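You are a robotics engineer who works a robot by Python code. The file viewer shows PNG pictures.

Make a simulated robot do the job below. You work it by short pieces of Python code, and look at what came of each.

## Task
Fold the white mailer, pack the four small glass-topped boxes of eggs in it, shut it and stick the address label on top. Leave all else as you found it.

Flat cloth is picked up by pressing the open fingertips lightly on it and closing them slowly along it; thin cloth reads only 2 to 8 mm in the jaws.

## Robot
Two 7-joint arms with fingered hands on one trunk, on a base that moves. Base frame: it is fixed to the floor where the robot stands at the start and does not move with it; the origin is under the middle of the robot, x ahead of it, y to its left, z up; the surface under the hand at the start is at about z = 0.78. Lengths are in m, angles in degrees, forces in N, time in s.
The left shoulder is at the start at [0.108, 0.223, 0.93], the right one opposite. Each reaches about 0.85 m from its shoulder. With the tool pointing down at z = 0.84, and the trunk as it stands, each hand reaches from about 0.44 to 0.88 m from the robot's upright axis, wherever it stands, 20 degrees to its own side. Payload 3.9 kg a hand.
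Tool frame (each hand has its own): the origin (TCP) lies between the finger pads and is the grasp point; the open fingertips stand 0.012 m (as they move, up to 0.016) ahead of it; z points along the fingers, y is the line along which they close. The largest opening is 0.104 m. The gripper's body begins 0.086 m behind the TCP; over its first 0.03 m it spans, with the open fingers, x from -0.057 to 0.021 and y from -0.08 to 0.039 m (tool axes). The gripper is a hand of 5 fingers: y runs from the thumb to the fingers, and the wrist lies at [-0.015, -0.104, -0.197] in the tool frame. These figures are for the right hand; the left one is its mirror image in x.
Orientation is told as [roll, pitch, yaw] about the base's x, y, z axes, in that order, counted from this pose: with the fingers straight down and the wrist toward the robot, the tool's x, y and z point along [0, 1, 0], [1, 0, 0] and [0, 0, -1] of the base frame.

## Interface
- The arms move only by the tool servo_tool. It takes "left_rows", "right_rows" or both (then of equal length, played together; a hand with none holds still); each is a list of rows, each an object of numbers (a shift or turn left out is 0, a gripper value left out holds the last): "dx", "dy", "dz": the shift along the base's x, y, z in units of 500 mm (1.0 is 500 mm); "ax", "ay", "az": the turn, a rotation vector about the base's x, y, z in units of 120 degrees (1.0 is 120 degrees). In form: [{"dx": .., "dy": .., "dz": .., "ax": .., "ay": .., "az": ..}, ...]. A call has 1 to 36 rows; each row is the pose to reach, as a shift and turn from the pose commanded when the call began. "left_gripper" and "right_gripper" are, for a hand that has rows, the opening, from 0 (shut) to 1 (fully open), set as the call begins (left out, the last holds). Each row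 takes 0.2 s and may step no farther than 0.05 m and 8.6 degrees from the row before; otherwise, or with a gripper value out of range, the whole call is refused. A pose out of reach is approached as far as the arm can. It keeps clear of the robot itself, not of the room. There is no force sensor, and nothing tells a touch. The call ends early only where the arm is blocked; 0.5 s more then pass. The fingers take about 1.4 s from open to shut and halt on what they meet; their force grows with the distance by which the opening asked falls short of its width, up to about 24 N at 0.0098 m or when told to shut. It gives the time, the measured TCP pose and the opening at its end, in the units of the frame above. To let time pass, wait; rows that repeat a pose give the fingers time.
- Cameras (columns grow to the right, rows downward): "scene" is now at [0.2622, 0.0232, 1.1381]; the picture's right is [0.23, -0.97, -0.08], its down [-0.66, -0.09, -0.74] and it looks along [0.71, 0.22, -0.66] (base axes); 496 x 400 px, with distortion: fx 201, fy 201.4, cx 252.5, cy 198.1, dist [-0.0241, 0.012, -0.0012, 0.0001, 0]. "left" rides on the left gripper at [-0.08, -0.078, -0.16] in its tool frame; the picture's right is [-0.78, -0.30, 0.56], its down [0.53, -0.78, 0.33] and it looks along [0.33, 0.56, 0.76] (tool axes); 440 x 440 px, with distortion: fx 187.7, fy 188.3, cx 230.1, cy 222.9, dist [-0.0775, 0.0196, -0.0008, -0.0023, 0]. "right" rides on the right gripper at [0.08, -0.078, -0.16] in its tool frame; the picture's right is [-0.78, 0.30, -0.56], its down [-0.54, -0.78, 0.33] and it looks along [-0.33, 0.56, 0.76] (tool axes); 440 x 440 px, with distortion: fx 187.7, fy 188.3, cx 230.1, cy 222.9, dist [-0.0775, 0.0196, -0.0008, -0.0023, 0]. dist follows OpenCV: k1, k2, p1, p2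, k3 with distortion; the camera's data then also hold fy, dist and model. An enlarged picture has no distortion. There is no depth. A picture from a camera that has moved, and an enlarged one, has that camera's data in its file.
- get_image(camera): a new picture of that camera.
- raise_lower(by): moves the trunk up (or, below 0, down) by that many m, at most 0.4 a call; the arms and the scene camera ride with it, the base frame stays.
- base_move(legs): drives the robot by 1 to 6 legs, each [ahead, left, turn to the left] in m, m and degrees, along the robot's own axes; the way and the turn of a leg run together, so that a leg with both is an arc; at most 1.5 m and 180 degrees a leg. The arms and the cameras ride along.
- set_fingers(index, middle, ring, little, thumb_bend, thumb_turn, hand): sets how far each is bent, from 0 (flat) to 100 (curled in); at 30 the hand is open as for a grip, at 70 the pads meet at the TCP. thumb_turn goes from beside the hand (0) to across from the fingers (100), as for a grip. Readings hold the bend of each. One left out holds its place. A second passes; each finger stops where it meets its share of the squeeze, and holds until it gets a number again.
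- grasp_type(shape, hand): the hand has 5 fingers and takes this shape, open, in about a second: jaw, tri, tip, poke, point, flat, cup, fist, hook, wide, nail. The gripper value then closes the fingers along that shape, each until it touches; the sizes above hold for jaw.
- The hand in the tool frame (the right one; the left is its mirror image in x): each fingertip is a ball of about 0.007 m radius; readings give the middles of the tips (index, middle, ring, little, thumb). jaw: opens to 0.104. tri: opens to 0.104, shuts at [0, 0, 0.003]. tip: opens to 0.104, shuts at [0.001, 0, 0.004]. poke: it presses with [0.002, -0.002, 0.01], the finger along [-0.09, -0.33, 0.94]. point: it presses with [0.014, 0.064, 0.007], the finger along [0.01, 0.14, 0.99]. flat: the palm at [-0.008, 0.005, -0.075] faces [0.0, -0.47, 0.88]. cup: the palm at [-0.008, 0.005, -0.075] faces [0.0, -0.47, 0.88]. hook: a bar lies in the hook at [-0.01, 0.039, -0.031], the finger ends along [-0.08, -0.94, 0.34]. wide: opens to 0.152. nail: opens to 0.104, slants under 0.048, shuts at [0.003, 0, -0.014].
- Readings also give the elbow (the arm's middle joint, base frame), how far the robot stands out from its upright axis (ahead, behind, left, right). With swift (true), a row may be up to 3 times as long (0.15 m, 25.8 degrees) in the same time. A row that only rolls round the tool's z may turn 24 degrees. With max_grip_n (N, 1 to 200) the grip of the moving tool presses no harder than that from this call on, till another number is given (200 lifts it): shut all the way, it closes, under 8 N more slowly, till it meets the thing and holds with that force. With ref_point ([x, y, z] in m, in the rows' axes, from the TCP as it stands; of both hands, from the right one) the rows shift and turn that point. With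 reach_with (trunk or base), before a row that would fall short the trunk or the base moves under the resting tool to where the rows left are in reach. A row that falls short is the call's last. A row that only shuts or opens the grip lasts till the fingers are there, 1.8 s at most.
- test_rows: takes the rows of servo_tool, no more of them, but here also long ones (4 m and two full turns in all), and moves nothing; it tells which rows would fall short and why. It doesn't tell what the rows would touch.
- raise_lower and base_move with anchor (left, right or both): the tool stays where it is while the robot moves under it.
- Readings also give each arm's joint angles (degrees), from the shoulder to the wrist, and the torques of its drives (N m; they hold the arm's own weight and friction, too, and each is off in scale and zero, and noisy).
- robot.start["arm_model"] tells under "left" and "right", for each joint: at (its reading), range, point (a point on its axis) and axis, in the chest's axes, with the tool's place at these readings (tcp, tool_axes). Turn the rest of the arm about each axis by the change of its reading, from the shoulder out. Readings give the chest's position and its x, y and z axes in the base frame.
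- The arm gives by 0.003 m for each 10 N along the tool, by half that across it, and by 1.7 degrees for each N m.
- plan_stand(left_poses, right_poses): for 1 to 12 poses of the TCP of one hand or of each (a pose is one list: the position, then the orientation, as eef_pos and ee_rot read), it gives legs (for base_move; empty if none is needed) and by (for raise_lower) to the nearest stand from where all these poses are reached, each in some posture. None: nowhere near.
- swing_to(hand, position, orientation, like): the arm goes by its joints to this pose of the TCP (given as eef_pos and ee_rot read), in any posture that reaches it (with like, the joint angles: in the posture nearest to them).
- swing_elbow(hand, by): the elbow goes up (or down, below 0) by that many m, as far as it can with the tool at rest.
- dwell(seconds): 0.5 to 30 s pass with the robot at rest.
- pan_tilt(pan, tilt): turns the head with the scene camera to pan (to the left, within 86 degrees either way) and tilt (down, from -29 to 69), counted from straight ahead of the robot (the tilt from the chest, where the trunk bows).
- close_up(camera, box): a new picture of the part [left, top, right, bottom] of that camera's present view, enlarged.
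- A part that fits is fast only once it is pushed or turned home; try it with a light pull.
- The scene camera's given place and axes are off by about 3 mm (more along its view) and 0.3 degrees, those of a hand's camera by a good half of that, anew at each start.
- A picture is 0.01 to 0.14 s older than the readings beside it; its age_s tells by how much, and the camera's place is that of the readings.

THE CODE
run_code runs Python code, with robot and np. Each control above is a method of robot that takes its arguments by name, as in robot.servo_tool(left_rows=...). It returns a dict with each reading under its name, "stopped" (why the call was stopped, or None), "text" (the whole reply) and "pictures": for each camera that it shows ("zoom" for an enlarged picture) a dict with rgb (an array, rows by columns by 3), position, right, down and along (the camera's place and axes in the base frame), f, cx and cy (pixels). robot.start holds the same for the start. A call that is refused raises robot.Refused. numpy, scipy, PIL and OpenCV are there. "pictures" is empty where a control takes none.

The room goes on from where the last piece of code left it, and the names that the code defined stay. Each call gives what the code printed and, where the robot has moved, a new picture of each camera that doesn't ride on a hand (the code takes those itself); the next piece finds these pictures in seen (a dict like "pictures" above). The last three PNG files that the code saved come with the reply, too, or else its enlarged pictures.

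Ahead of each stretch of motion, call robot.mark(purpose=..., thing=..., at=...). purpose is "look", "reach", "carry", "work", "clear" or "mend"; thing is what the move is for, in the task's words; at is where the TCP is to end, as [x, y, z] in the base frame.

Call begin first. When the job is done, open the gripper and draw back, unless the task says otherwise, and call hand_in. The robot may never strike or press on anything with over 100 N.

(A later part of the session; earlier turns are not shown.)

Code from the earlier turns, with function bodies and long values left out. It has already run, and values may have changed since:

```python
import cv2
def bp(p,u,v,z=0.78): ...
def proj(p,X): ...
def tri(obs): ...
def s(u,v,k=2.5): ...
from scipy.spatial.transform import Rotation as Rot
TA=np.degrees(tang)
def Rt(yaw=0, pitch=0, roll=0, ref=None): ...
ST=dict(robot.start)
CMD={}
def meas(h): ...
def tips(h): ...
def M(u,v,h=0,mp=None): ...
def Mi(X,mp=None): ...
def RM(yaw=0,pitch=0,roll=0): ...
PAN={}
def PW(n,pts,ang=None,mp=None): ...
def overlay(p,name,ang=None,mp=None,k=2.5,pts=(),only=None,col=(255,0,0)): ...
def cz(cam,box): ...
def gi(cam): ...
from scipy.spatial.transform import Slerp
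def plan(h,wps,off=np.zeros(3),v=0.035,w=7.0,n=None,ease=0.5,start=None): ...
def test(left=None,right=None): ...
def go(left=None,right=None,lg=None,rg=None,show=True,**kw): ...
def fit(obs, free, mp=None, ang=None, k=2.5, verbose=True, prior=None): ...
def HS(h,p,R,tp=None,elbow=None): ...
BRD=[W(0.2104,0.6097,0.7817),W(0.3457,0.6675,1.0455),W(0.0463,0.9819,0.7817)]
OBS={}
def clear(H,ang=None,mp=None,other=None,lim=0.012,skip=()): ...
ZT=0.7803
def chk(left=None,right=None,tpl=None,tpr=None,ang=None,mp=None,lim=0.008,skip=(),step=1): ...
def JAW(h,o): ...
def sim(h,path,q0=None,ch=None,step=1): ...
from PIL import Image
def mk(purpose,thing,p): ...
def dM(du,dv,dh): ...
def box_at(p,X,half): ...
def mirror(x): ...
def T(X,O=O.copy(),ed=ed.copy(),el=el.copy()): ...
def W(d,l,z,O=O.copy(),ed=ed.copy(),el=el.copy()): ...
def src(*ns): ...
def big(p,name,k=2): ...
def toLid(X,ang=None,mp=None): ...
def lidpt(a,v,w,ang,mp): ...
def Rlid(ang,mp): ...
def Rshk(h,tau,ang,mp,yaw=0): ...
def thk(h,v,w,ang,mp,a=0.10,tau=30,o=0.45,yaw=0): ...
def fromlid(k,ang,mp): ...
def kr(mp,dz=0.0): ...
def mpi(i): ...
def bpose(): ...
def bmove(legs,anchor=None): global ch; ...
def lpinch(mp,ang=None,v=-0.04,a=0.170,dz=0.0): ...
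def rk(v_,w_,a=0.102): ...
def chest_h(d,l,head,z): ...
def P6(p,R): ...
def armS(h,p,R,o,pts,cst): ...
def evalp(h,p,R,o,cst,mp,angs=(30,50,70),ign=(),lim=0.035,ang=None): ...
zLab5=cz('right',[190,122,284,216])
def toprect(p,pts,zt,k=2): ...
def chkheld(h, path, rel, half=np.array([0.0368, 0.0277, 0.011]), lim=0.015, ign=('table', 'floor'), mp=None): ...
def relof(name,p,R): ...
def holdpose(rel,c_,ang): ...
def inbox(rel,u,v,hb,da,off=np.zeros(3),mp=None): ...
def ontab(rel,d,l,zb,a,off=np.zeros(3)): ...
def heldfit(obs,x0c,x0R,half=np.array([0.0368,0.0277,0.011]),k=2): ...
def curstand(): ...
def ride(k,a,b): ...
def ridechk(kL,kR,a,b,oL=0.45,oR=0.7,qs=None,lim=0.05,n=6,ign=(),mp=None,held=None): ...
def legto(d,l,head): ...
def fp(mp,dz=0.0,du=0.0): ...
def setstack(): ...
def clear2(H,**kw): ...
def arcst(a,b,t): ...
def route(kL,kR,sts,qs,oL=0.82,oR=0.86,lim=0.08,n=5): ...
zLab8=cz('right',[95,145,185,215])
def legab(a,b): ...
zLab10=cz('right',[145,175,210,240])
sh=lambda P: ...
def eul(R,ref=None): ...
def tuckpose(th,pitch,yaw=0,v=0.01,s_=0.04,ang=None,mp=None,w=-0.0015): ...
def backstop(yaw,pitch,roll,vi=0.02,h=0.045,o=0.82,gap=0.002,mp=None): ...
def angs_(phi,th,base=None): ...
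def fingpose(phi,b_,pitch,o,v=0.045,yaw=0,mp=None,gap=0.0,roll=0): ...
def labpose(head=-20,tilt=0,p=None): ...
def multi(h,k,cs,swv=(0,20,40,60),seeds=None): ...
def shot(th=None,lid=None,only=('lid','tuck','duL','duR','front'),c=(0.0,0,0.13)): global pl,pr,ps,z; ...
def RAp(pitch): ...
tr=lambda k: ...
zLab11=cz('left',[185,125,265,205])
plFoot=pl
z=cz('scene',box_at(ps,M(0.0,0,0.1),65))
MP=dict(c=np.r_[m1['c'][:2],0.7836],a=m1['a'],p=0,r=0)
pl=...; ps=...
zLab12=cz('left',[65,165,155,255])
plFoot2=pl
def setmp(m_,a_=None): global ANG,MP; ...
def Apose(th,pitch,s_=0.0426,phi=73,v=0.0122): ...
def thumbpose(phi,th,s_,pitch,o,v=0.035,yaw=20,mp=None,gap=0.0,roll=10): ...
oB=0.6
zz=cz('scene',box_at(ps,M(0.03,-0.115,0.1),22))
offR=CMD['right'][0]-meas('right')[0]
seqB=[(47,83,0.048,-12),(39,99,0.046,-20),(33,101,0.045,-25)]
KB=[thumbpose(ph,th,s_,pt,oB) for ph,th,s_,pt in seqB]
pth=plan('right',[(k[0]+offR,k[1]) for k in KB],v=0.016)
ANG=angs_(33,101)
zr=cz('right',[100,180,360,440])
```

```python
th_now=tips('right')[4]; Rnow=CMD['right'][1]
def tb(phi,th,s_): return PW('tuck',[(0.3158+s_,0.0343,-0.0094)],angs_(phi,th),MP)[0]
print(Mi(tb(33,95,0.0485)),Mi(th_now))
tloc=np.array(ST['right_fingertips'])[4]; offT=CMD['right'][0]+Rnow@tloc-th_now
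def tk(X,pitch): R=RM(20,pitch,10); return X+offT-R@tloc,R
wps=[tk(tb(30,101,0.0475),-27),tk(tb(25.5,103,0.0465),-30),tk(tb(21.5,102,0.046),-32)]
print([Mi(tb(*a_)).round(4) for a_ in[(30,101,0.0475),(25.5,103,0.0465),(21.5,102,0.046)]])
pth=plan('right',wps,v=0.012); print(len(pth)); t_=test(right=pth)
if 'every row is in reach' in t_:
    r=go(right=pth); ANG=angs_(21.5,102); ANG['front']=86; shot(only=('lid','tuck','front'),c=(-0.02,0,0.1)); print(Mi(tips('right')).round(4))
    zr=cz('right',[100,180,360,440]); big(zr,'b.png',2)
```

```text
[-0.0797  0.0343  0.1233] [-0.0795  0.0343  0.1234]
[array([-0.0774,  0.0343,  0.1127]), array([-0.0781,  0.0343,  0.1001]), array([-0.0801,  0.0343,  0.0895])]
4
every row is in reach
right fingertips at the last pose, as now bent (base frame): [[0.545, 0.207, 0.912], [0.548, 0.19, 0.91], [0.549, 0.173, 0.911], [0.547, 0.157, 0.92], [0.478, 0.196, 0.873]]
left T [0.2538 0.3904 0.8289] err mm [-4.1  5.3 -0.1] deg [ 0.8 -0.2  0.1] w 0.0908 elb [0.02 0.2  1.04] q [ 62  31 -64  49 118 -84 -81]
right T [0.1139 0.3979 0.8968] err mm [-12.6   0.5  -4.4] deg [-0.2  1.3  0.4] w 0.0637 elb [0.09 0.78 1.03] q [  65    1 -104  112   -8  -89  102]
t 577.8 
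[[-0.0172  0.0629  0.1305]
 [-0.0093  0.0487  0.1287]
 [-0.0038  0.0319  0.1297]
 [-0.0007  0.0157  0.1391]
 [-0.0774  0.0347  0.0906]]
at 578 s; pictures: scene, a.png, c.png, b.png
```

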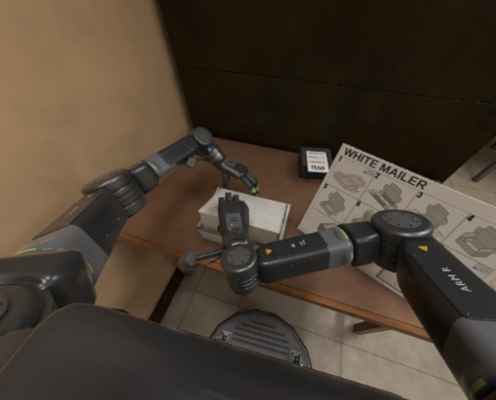

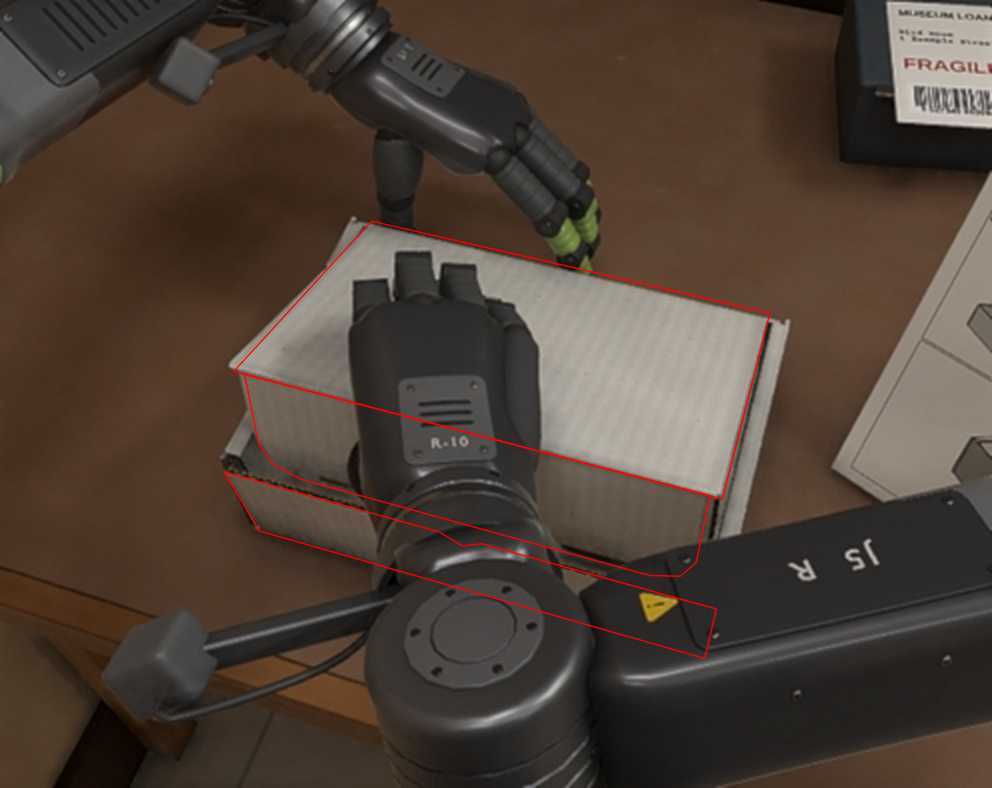

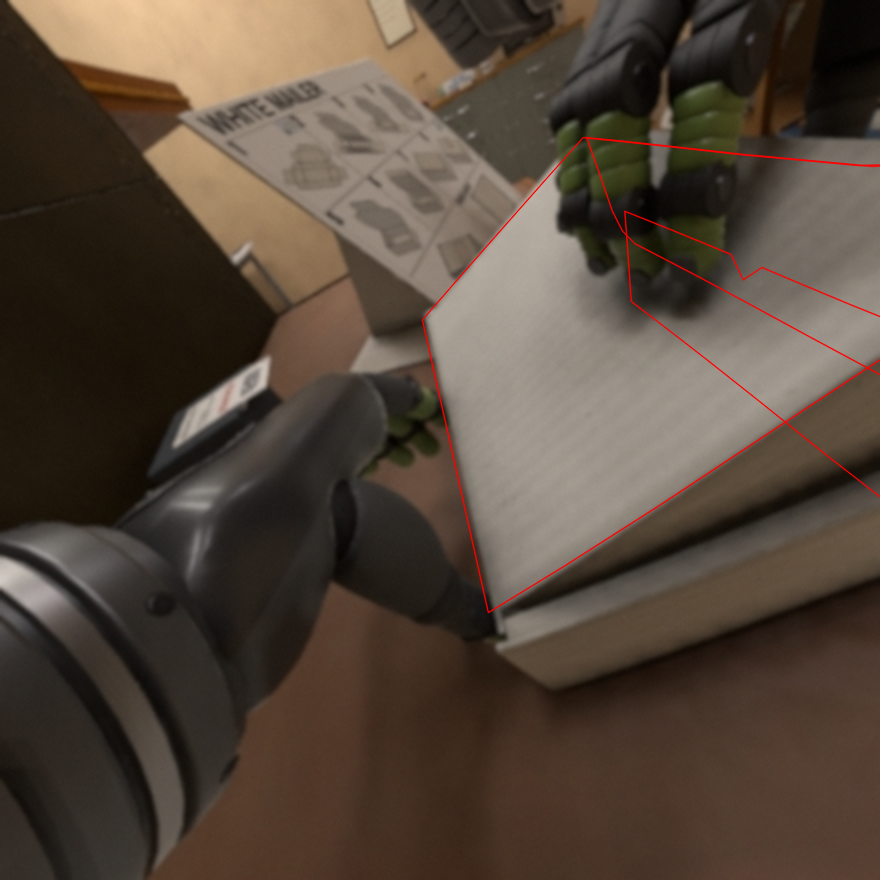

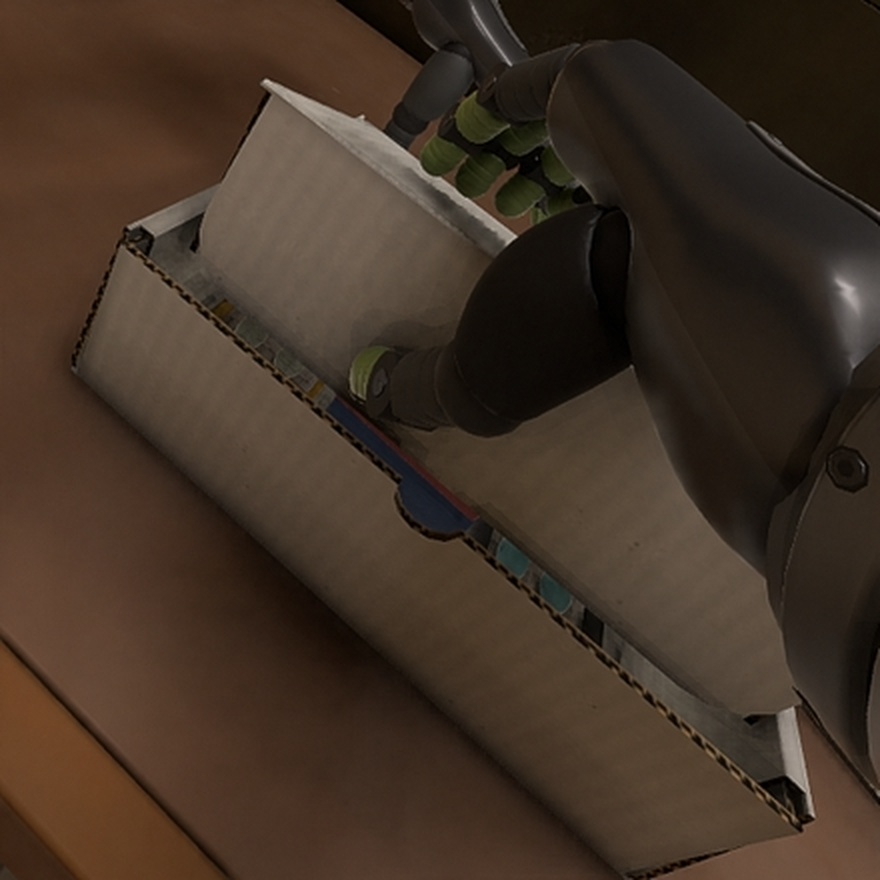

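```python
floc=np.array(ST['right_fingertips']); offT=CMD['right'][0]+CMD['right'][1]@floc[1]-tips('right')[1]
def fk_(phi,rad,pitch,w=-0.008,v=0.048,roll=8):
    R=RM(20,pitch,roll); return PW('lid',[(0.1565+rad,v,w)],angs_(phi,90),MP)[0]+offT-R@floc[1],R
print(toLid(tips('right')[1])-[0.1565,0,0])
sq=[(21,0.110,-22),(16,0.110,-12),(9,0.111,-3),(3,0.112,4),(-2.6,0.112,8)]
wps=[fk_(*a_) for a_ in sq]
for a_,k in zip(sq,wps):
    k2=(k[0]-offT,k[1]); print(a_,Mi(k2[0]+floc@k2[1].T)[[1,4]].round(4).tolist(),clear(HS('right',*k2),ang=angs_(a_[0],95),lim=0.006,other=HS('left',*meas('left'))))
pth=plan('right',wps,v=0.012,w=6); print(len(pth)); t_=test(right=pth)
if 'every row is in reach' in t_:
    r=go(right=pth); ANG=angs_(0,84); shot(only=('lid','front'),c=(-0.02,0,0.1)); print(Mi(tips('right')).round(4))
    big(z,'a.png',2); zr=cz('right',[100,180,360,440]); big(zr,'b.png',2)
```

```text
[ 0.1074  0.0487 -0.0155]
(21, 0.11, -22) [[-0.0149, 0.048, 0.1218], [-0.0877, 0.0329, 0.0943]] {'lid:index': 6, 'lid:indexT': -3, 'lid:middleT': -2, 'lid:ringT': 1, 'tuck:thumbT': 2}
(16, 0.11, -12) [[-0.0186, 0.048, 0.1129], [-0.0948, 0.0317, 0.0986]] {'lid:indexT': -2, 'lid:middleT': -2, 'lid:ringT': 1}
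(9, 0.111, -3) [[-0.0234, 0.048, 0.1002], [-0.1009, 0.0312, 0.0981]] {'lid:indexT': -1, 'lid:middleT': -2, 'lid:ringT': 1}
(3, 0.112, 4) [[-0.0265, 0.048, 0.0888], [-0.1036, 0.0313, 0.0963]] {'lid:indexT': 0, 'lid:middleT': -2, 'lid:ringT': 0}
(-2.6, 0.112, 8) [[-0.0273, 0.048, 0.0778], [-0.1038, 0.0316, 0.0907]] {'lid:indexT': 1, 'lid:middleT': -2, 'lid:ringT': 0}
8
every row is in reach
right fingertips at the last pose, as now bent (base frame): [[0.528, 0.211, 0.862], [0.53, 0.195, 0.86], [0.532, 0.177, 0.861], [0.536, 0.162, 0.871], [0.453, 0.2, 0.874]]
left T [0.2538 0.3899 0.828 ] err mm [-3.9  5.7 -1. ] deg [ 0.9 -0.2  0.3] w 0.0944 elb [0.02 0.2  1.05] q [ 62  31 -64  49 118 -84 -81]
right T [0.0957 0.4006 0.874 ] err mm [-11.3  -1.2  -3.2] deg [-0.2  0.9  0.2] w 0.0609 elb [0.09 0.76 1.04] q [ 66  -2 -86  99  38 -88  83]
t 579.9 
[[-0.0315  0.0618  0.0816]
 [-0.0287  0.0448  0.0797]
 [-0.0197  0.0299  0.0811]
 [-0.0105  0.0163  0.0906]
 [-0.1022  0.0298  0.0934]]
at 580 s; pictures: scene, c.png, a.png, b.png
```

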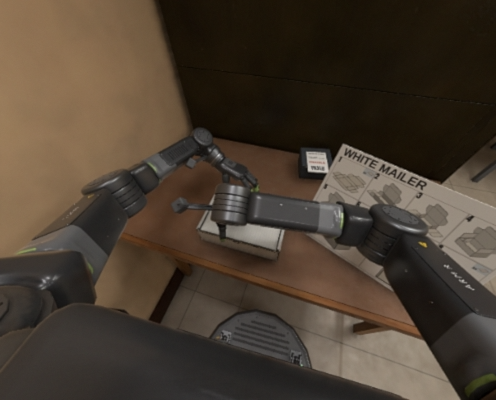

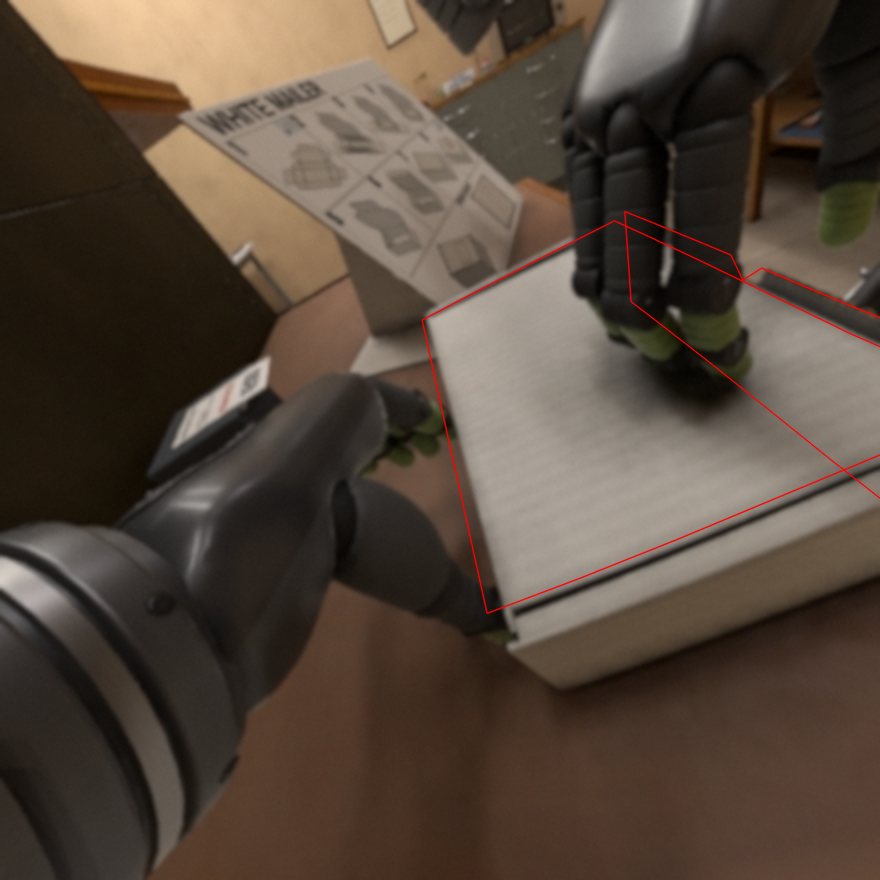

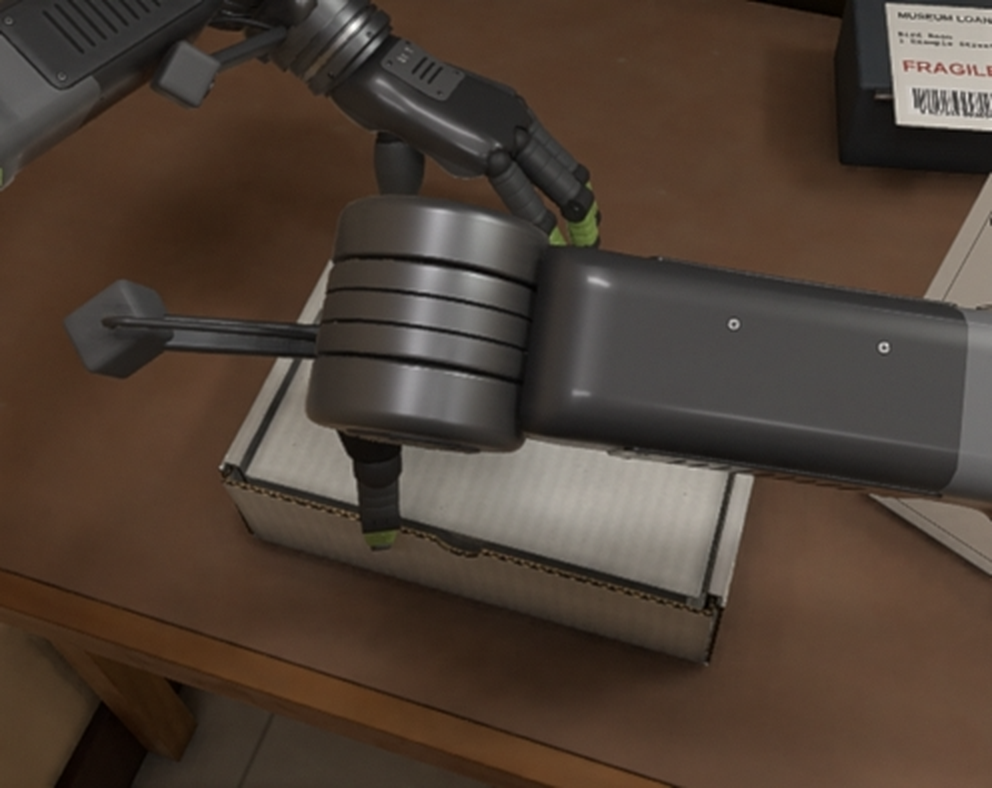

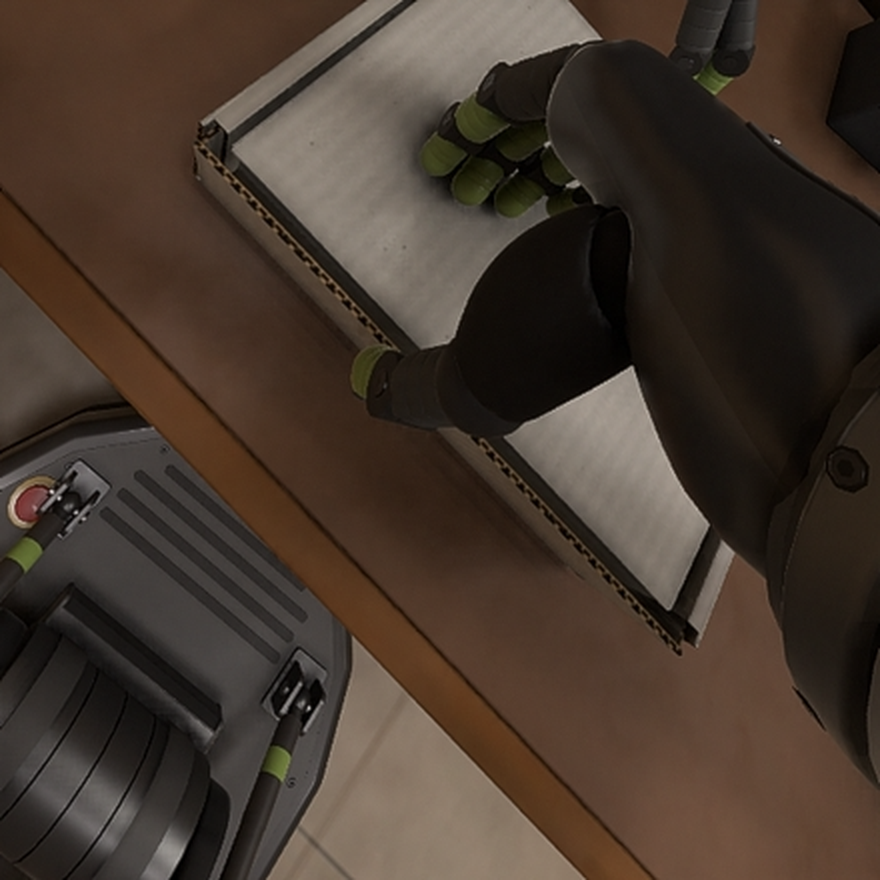

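```python
k=CMD['right']; pth=plan('right',[(k[0]+np.array([0,0,0.035]),k[1])],v=0.014)
mk('clear','lid of the mailer',pth[-1][0])
r=go(right=pth); shot(only=('lid','front'),c=(-0.02,0,0.1)); big(z,'a.png',2); zr=cz('right',[100,160,360,420]); big(zr,'b.png',2); big(pl,'c.png',2)
```

```text
left T [0.2542 0.3899 0.8279] err mm [-3.6  5.6 -1.1] deg [ 0.9 -0.1  0.3] w 0.0943 elb [0.01 0.2  1.05] q [ 62  31 -64  50 118 -84 -80]
right T [0.096  0.3991 0.9074] err mm [-10.6   0.2  -4.8] deg [-0.3  1.2  0.1] w 0.0617 elb [0.1  0.76 1.08] q [ 74  -3 -87 101  46 -88  87]
t 581.2
at 581 s; pictures: scene, a.png, b.png, c.png
```

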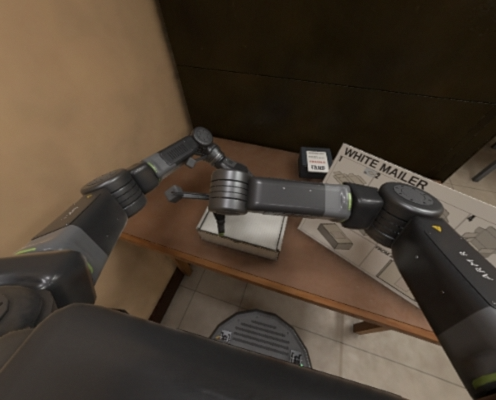

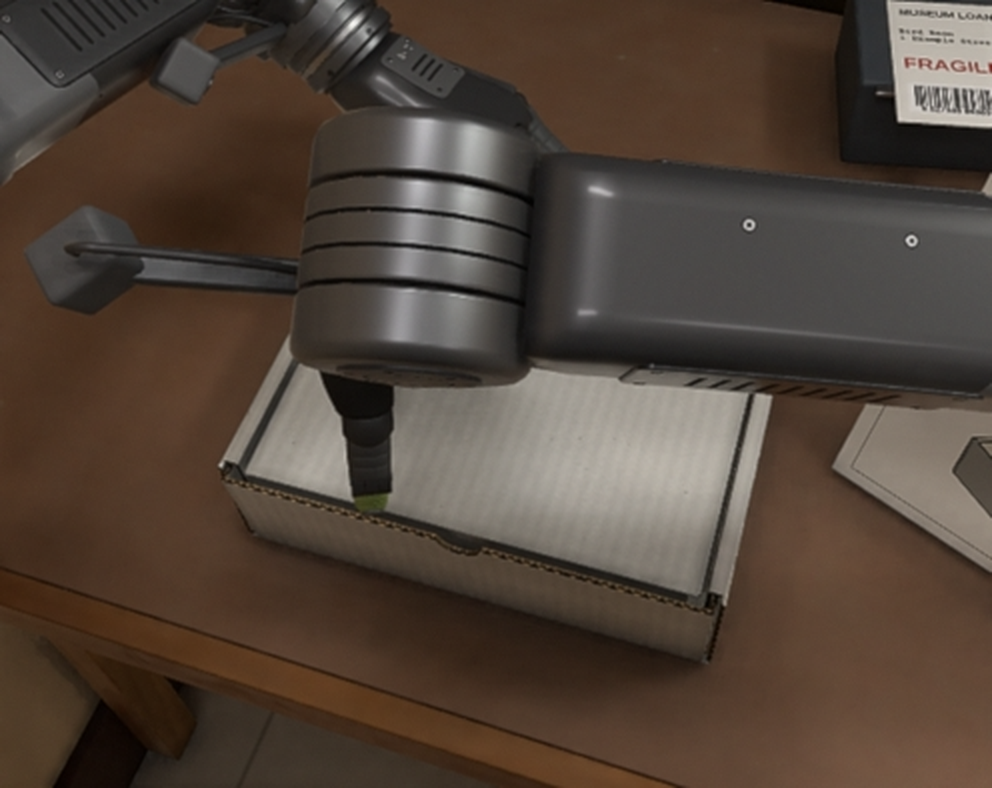

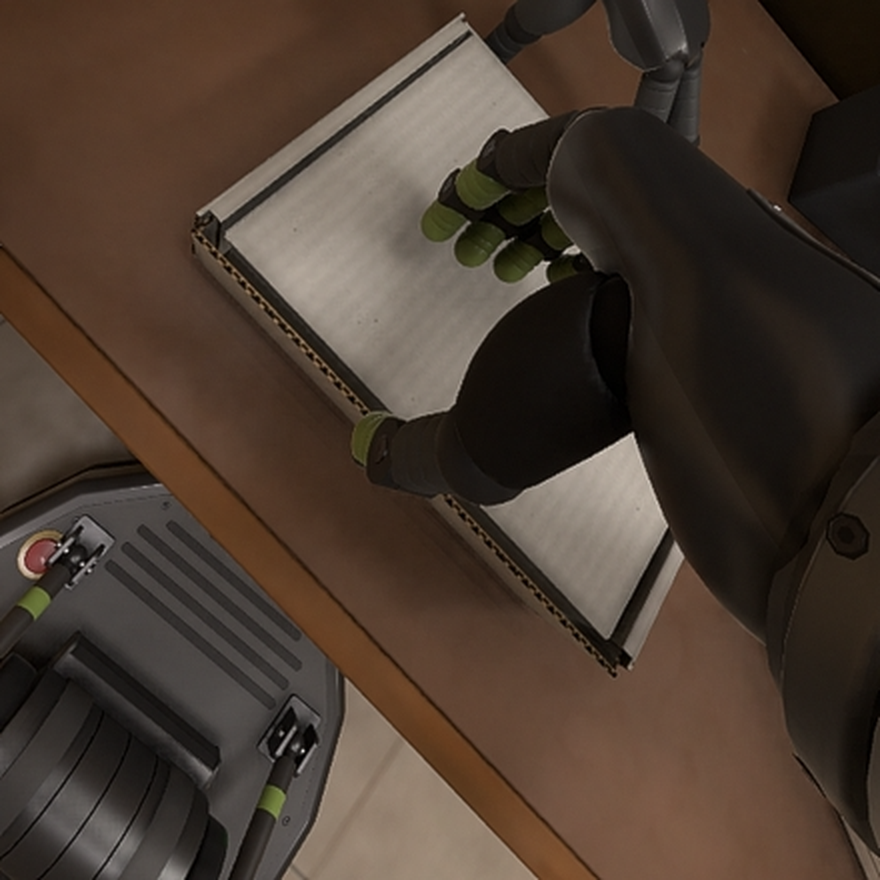

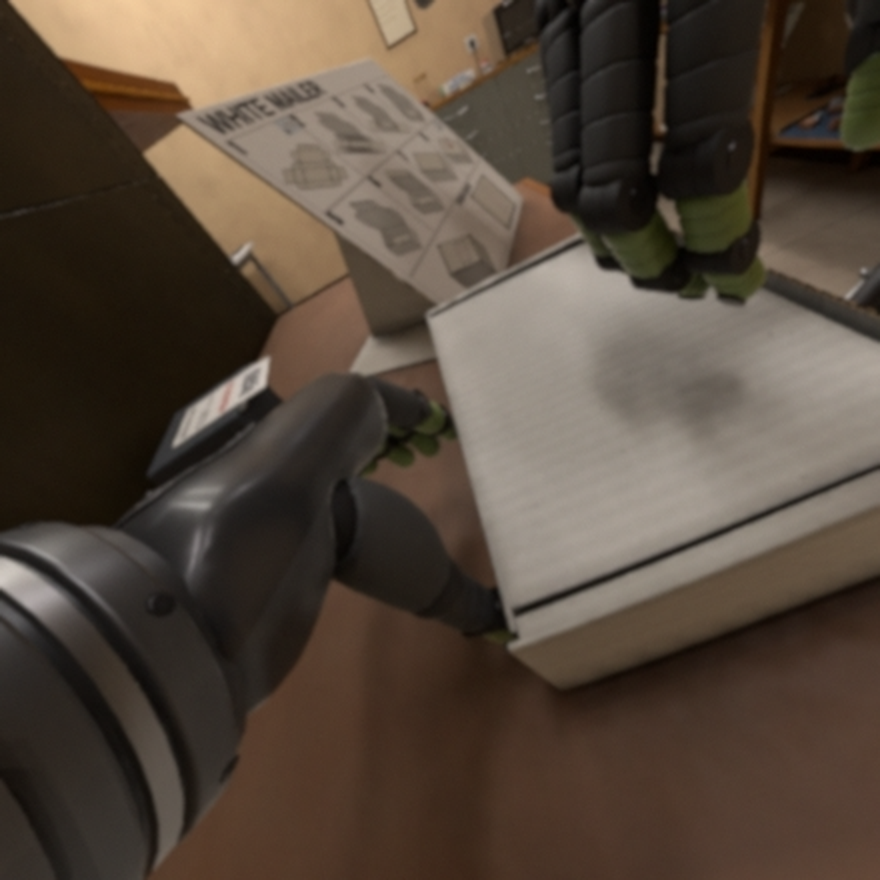

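```python
zLab13=cz('scene',box_at(ps,W(0.47,0.63,0.85),22)); big(zLab13,'a.png',2); big(zLab11,'b.png',2); big(zLab12,'c.png',2); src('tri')
```

```text
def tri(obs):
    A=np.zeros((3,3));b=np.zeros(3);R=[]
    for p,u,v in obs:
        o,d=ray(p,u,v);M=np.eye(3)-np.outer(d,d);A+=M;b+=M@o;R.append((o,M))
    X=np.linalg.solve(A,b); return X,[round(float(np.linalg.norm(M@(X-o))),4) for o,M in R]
at 581 s; pictures: a.png, b.png, c.png
```

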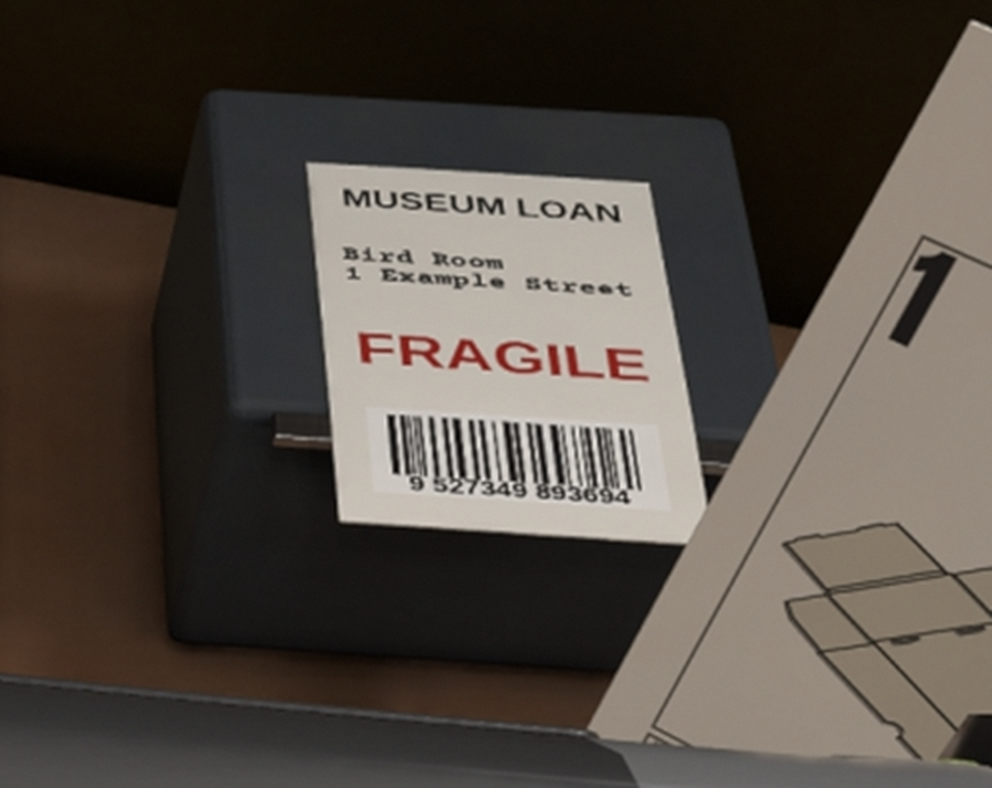

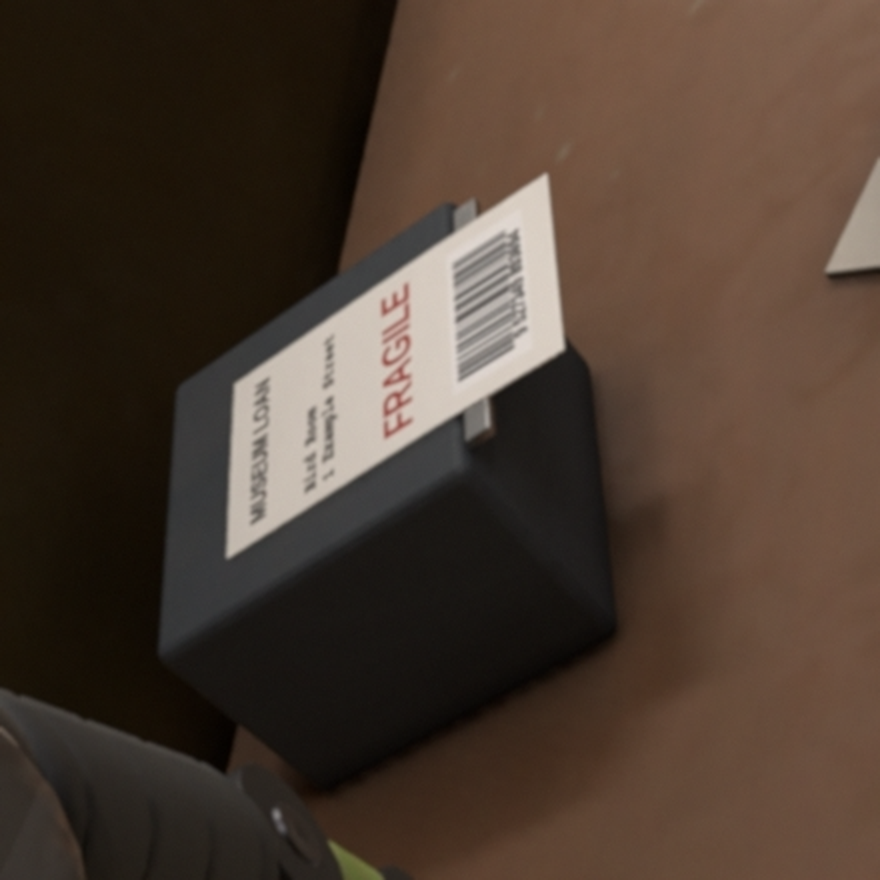

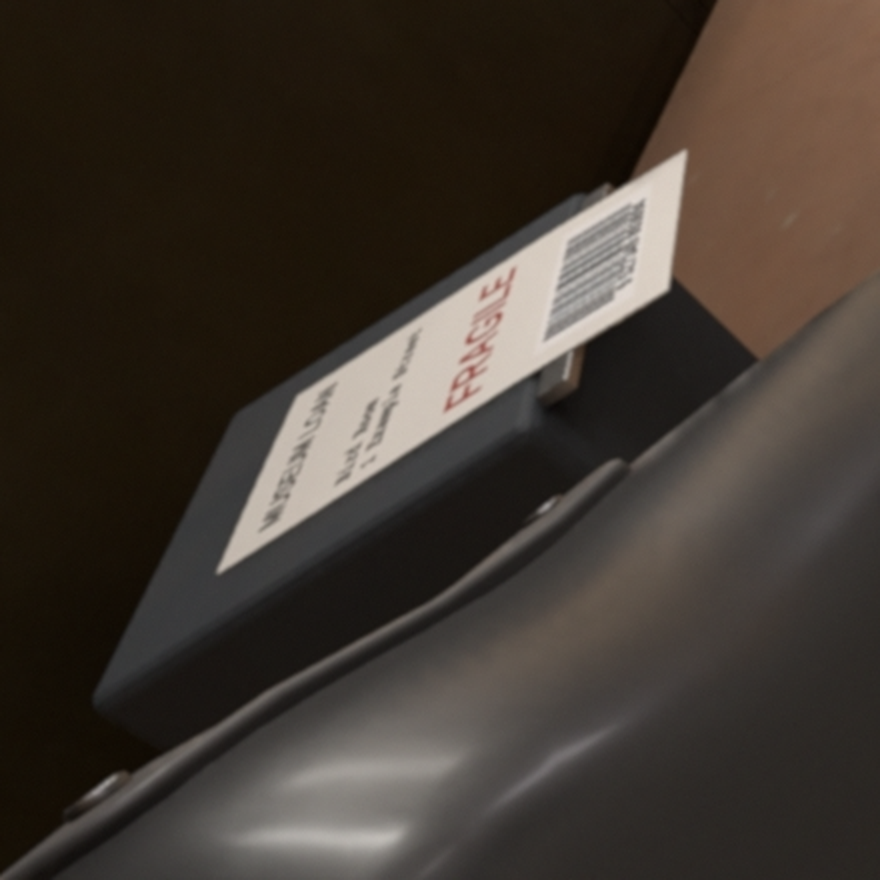

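```python
P_={'BL':[(zLab13,306,163),(zLab11,227,558),(zLab12,217,574),(zLab5,292,200),(zLab8,539,284),(zLab10,303,212)],
'BR':[(zLab13,649,183),(zLab11,235,384),(zLab12,298,394),(zLab5,600,233),(zLab8,664,489),(zLab10,670,301)],
'FL':[(zLab13,340,521),(zLab11,566,350),(zLab12,669,290),(zLab5,469,695),(zLab8,119,346),(zLab10,232,733)],
'FR':[(zLab11,547,174),(zLab12,686,150),(zLab8,263,588),(zLab10,643,795)],
'barL':[(zLab13,274,437),(zLab11,489,432),(zLab12,568,384),(zLab5,368,578),(zLab8,195,297),(zLab10,180,600)]}
LB={}
for n_,o_ in P_.items():
    X,res=tri([(p_,*s(u_,v_,2)) for p_,u_,v_ in o_]); X2,res2=tri([(p_,*s(u_,v_,2)) for p_,u_,v_ in o_[:3]]); LB[n_]=X; print(n_,T(X).round(4),res,T(X2).round(4),res2)
eA=(LB['BL']+LB['BR']-LB['FL']-LB['FR'])/2; eB=(LB['BR']+LB['FR']-LB['BL']-LB['FL'])/2
print(np.linalg.norm(eA),np.linalg.norm(eB),np.degrees(np.arctan2(eA[1],eA[0]))-TA,(LB['barL']-LB['FL'])@eA/np.linalg.norm(eA))
X,res=tri([(zLab13,*s(972,20,2)),(plFoot,*s(432,123,2)),(plFoot2,*s(180,115,2))]); print('board TL',T(X),res,T(BRD[1]))
print('board BL',T(bp(z,*s(833,466,2),ZT+0.002)),T(BRD[0]))
```

```text
BL [0.5305 0.5817 0.8543] [0.0025, 0.0011, 0.0015, 0.0009, 0.0019, 0.0011] [0.5289 0.5794 0.8559] [0.0002, 0.0014, 0.0012]
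BR [0.5453 0.6562 0.8548] [0.0024, 0.0009, 0.0015, 0.0009, 0.0026, 0.0009] [0.5441 0.6539 0.8561] [0.0002, 0.0012, 0.001]
FL [0.4182 0.6049 0.8534] [0.0024, 0.0009, 0.0015, 0.0008, 0.0017, 0.0011] [0.4174 0.6027 0.8546] [0.0004, 0.0014, 0.0012]
FR [0.4338 0.6805 0.8533] [0.0007, 0.002, 0.0017, 0.0002] [0.4338 0.6803 0.8533] [0.0008, 0.002, 0.0017]
barL [0.4401 0.5879 0.8528] [0.0022, 0.0006, 0.0017, 0.0013, 0.0026, 0.0013] [0.4396 0.586  0.8537] [0.0003, 0.0013, 0.0011]
0.11438889171383493 0.07660027645146793 11.959448296652262 0.024908143888446244
board TL [0.3456 0.6669 1.0452] [0.0012, 0.0003, 0.0014] [0.3457 0.6675 1.0455]
board BL [0.2115 0.6101 0.7823] [0.2104 0.6097 0.7817]
at 581 s; pictures: none, as the robot has not moved
```

```python
obs=[(z,'front',(-0.1561,0.1236),(222,475),2),(z,'front',(-0.1561,-0.1236),(717,612),2),(z,'front',(-0.0815,-0.1236),(707,660),2),(z,'front',(-0.0815,0.1236),(250,532),2),(pl,'outL',(0.0828,0.1255),(563,688),2),(pl,'outL',(0.0828,0.2005),(508,650),2),(zr,'outL',(0.0828,0.2005),(463,15),2),(zr,'front',(-0.1561,0.1236),(196,232),2),(zr,'front',(-0.1561,-0.1236),(617,672),2),(zr,'lid',(0.3158,0.1155),(226,235),2),(zr,'lid',(0.3158,-0.1155),(607,640),2),(z,'lid',(0.3158,-0.1155),(698,594),2)]
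m2,a2=fit(obs,['x','y','a','lid','back','front'],k=2); setmp(m2,a2); print(Mi(PW('lid',[(0.1565,0,-0.0015),(0.3158,0,-0.0015)])).round(4))
eA=eA/np.linalg.norm(eA); eA[2]=0; eB=np.cross(eA,[0,0,1.]); ZL=0.8538
FL=LB['FL'].copy(); FL[2]=ZL
OBS['printer']=(FL+eA*(0.033+0.055)+eB*0.038+np.array([0,0,-0.0375]),np.array([0.055,0.065,0.0365]),TA+12)
OBS['bar']=(FL+eA*0.029+eB*0.038+np.array([0,0,-0.0025]),np.array([0.004,0.05,0.0015]),TA+12)
HD=-22; RG=labpose(HD,0)[1]
pG=FL+eA*0.016+eB*0.014-RG@np.array([-0.006,0,0.004])
kG=(pG,RG); print(T(pG))
def inlab(X): D=np.asarray(X)-FL; return np.stack([D@eA,D@eB,D[...,2]],-1)
print(inlab(pG+JAW('left',0.0)@RG.T).round(4))
print(clear2(HS('left',*kG,JAW('left',0.3)),lim=0.03))
kPre=(pG-RG[:,2]*0.04,RG)
kL=meas('left'); sl=Slerp([0,1],Rot.from_matrix([kL[1],RG])); print('turn',np.degrees(np.linalg.norm(Rot.from_matrix(RG@kL[1].T).as_rotvec())))
R_=lambda t: sl(t).as_matrix()
wpsL=[(kL[0]+dM(0.018,0.0,0.012),R_(0.0)),(W(0.305,0.42,0.865),R_(0.2)),(W(0.335,0.49,0.878),R_(0.55)),(W(0.365,0.555,0.868),R_(0.88)),kPre]
pL=plan('left',wpsL,v=0.03,w=8,start=kL); print(len(pL))
qL=sim('left',pL,step=2)
kRs=(W(0.07,0.66,0.97),Rt(60,-15,0))
pR=plan('right',[(W(0.09,0.47,0.95),Rt(30,0,5)),kRs],v=0.035,start=meas('right')); print(len(pR)); qR=sim('right',pR,step=2)
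chk(left=pL,right=pR,tpl=JAW('left',0.6),tpr=JAW('right',0.3),lim=0.02)
```

```text
{'x': 541.8, 'y': 143.1, 'a': -15.4, 'lid': 90.0, 'back': 91.8, 'front': 85.6} res [-0.2  1.   0.1 -1.2 -0.7 -1.1  3.8  1.3 -0.5 -1.   0.  -3.2 -0.4 -1.4 -2.8 -3.3  0.7  0.4 -2.9 -1.6  0.1 -1.1  2.1  0.1] centreT [0.1609 0.4418 0.7836] rel 1.4
[[ 0.0792 -0.      0.0765]
 [-0.0801 -0.      0.0716]]
[0.4308 0.6193 0.8538]
[[ 0.016   0.014  -0.007 ]
 [ 0.0065  0.0281 -0.007 ]
 [-0.0058  0.0391 -0.008 ]
 [-0.0241  0.0449 -0.007 ]
 [ 0.0118  0.0184  0.008 ]]
{'board:palm': 21, 'board:flange': 23, 'table:index': 28, 'table:middle': 21, 'table:ring': 23, 'printer:index': 17, 'printer:indexT': 10, 'printer:middle': 26, 'printer:middleT': 19, 'printer:thumbT': 24, 'bar:index': 21, 'bar:indexT': 14, 'bar:middle': 30, 'bar:middleT': 19, 'bar:ringT': 29, 'bar:thumbT': 20}
turn 149.33976523384973
21
0 [ 64.  28. -64.  44. 118. -86. -82.] [0.02 0.21 1.05] 
2 [ 68.  27. -67.  48. 112. -84. -87.] [0.04 0.22 1.07] 
4 [ 71.  26. -69.  55. 105. -81. -91.] [0.04 0.22 1.08] 
6 [ 72.  26. -72.  64.  98. -76. -93.] [0.04 0.22 1.09] 
8 [ 73.  26. -76.  72.  89. -72. -95.] [0.05 0.22 1.09] 
10 [ 74.  25. -79.  79.  79. -67. -97.] [0.05 0.23 1.09] 
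12 [ 74.  24. -83.  84.  68. -63. -99.] [0.05 0.23 1.09] 
14 [  74.   23.  -88.   87.   55.  -58. -101.] [0.05 0.24 1.09] 
16 [  73.   22.  -92.   88.   42.  -53. -103.] [0.05 0.25 1.08] 
18 [  71.   18.  -96.   84.   28.  -48. -105.] [0.06 0.27 1.07] 
20 [  69.   13.  -98.   76.   17.  -41. -107.] [0.06 0.3  1.05] 
min elbow l 0.214
9
0 [ 75.  -0. -87. 105.  45. -88.  86.] [0.11 0.77 1.09] 
2 [ 78.  11. -86. 122.  43. -88.  83.] [0.12 0.84 1.11] 
4 [ 78.  28. -87. 136.  39. -78.  74.] [0.1  0.93 1.11] 
6 [ 78.  49. -88. 144.  41. -60.  57.] [0.04 1.03 1.13] ERR 0.005 0.6
8 [ 77.  66. -88. 144.  53. -41.  33.] [-0.03  1.1   1.15] ERR 0.014 1.8
min elbow l 0.773
0 {'L': {'back:index': 13, 'back:indexT': 11, 'back:thumb': 15, 'back:thumbT': 14, 'lid:index': 17, 'lid:indexT': 20}}
19 {'L': {'table:middle': 17}}
20 {'L': {'board:palm': 18, 'table:index': 20, 'table:middle': 12, 'table:ring': 15}}
end q {'left': array([  69.,   13.,  -98.,   76.,   17.,  -41., -107.]), 'right': array([ 68.,  66., -78., 144.,  55., -44.,  30.])}
at 581 s; pictures: none, as the robot has not moved
```

```python
offL=CMD['left'][0]-meas('left')[0]; offR=CMD['right'][0]-meas('right')[0]
pL=plan('left',[(p+offL*[1,1,0],R) for p,R in wpsL],v=0.03,w=8)
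kRs=(W(0.085,0.62,0.945),Rt(85,-22,0))
pR=plan('right',[(W(0.11,0.47,0.945),Rt(42,0,5)),kRs],v=0.03,w=6.5); print(len(pL),len(pR)); qR=sim('right',pR,step=3)
chk(left=[(p-offL,R) for p,R in pL],right=[(p-offR,R) for p,R in pR],tpl=JAW('left',0.3),tpr=JAW('right',0.0),lim=0.03)
t_=test(left=pL,right=pR)
```

```text
21 12
0 [ 75.  -0. -86. 103.  45. -86.  84.] [0.11 0.77 1.09] 
3 [ 78.  14. -86. 117.  47. -77.  68.] [0.12 0.86 1.11] 
6 [ 76.  34. -87. 129.  47. -57.  50.] [0.08 0.96 1.11] 
9 [ 79.  52. -94. 132.  64. -30.  16.] [0.03 1.05 1.13] 
11 [ 77.  60. -94. 130.  92. -25. -22.] [-0.01  1.08  1.14] 
min elbow l 0.772
0 {'L': {'back:index': 12, 'back:indexT': 11, 'back:middle': 29, 'back:middleT': 27, 'back:thumb': 16, 'back:thumbT': 14, 'lid:index': 18, 'lid:indexT': 22, 'lid:thumb': 22, 'duL:thumb': 29, 'outL:thumb': 28, 'stL:thumb': 27, 'inL:thumb': 27}}
1 {'L': {'back:index': 22, 'back:indexT': 22, 'back:thumb': 30, 'back:thumbT': 29, 'lid:index': 25, 'lid:indexT': 28}}
2 {'L': {'back:index': 28, 'back:indexT': 28}}
13 {'L': {'back:palm': 29, 'lid:palm': 28}}
14 {'L': {'back:palm': 24, 'lid:palm': 24}}
15 {'L': {'back:palm': 22, 'lid:palm': 23, 'outR:palm': 28, 'stR:palm': 28, 'inR:palm': 29}}
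16 {'L': {'back:palm': 23, 'lid:palm': 25, 'beR:palm': 28, 'duR:palm': 29, 'outR:palm': 24, 'stR:palm': 26, 'inR:palm': 27}}
17 {'L': {'back:palm': 25, 'lid:palm': 26, 'beR:palm': 27, 'outR:palm': 23, 'stR:palm': 27, 'inR:palm': 29}}
18 {'L': {'back:palm': 27, 'lid:palm': 30, 'outR:palm': 26, 'stR:palm': 29}}
19 {'L': {'outR:palm': 29, 'board:palm': 21, 'table:middle': 24, 'table:ring': 27}}
20 {'L': {'back:flange': 24, 'lid:flange': 23, 'beR:flange': 27, 'duR:flange': 25, 'outR:flange': 24, 'stR:flange': 22, 'inR:flange': 25, 'board:palm': 17, 'table:index': 26, 'table:middle': 19, 'table:ring': 22}}
end q {'left': array([  69.,   13.,  -98.,   76.,   17.,  -41., -107.]), 'right': array([  80.,   61., -100.,  132.,   90.,  -22.,  -20.])}
every row is in reach
left fingertips at the last pose, as now bent (base frame): [[0.724, -0.08, 0.799], [0.713, -0.093, 0.799], [0.699, -0.104, 0.798], [0.677, -0.104, 0.801], [0.718, -0.082, 0.908]]
right fingertips at the last pose, as now bent (base frame): [[0.415, 0.031, 0.949], [0.431, 0.024, 0.949], [0.445, 0.018, 0.953], [0.458, 0.01, 0.965], [0.394, -0.039, 0.922]]
at 581 s; pictures: scene
```

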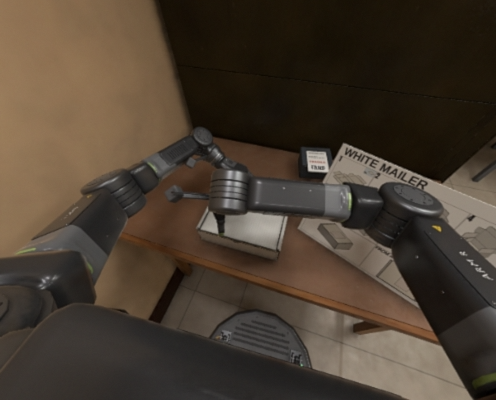

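```python
pL=plan('left',[(p+offL*[1,0.2,0],R) for p,R in wpsL],v=0.03,w=8)
mk('reach','address label',pG)
r=go(left=pL,right=pR,lg=0.3,rg=0.03)
ps=gi('scene'); pl=gi('left')
def labover(p,name,k=2,pts=None,X=None):
    im=np.array(Image.fromarray(p['rgb']).resize((int(p['rgb'].shape[1]*k),int(p['rgb'].shape[0]*k)),Image.LANCZOS))
    X=np.array([FL,FL+eA*0.1143,FL+eA*0.1143+eB*0.0762,FL+eB*0.0762,FL]) if X is None else np.r_[X,X[:1]]
    X=np.concatenate([np.linspace(a,b,6) for a,b in zip(X[:-1],X[1:])]); q=(proj(p,X)+.5)*k-.5
    for i in range(len(q)-1): cv2.line(im,tuple((q[i]*8).astype(int)),tuple((q[i+1]*8).astype(int)),(255,0,0),1,cv2.LINE_AA,3)
    for x in (pts if pts is not None else []): cv2.circle(im,tuple(((proj(p,x)[0]+.5)*k).astype(int)),3,(0,255,255),-1)
    Image.fromarray(im).save(name)
zl=cz('left',box_at(pl,FL+eA*0.02+eB*0.03,80)); labover(zl,'b.png',pts=tips('left')); labover(pl,'c.png')
z=cz('scene',box_at(ps,W(0.33,0.6,0.86),55)); labover(z,'a.png',pts=tips('left'))
print(inlab(tips('left')).round(4)); print(clear2(HS('left',*meas('left'),None,np.array(ST['left_elbow'])),lim=0.03))
```

```text
left T [0.392  0.5984 0.8517] err mm [-3.5  7.3 -2.1] deg [-0.7 -0.3  0.3] w 0.0324 elb [0.05 0.29 1.05] q [  69   14  -98   78   15  -41 -105]
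right T [0.0746 0.6238 0.9394] err mm [-11.   -0.6  -5.6] deg [-1.2  0.1  0.1] w 0.0042 elb [-0.    1.08  1.16] q [  86   60 -105  132   88  -20  -16]
t 586.7 
[[-0.0173 -0.0145 -0.0251]
 [-0.027  -0.0008 -0.0234]
 [-0.0396  0.0117 -0.0248]
 [-0.0574  0.016  -0.0279]
 [-0.0215 -0.0108  0.0208]]
{'back:palm': 29, 'back:flange': 21, 'lid:flange': 19, 'lid:wrist': 29, 'beR:flange': 24, 'duR:flange': 22, 'outR:palm': 28, 'outR:flange': 22, 'stR:palm': 29, 'stR:flange': 19, 'inR:flange': 22, 'board:palm': 22, 'table:index': 25, 'table:middle': 19, 'table:ring': 21}
at 587 s; pictures: scene, b.png, c.png, a.png
```

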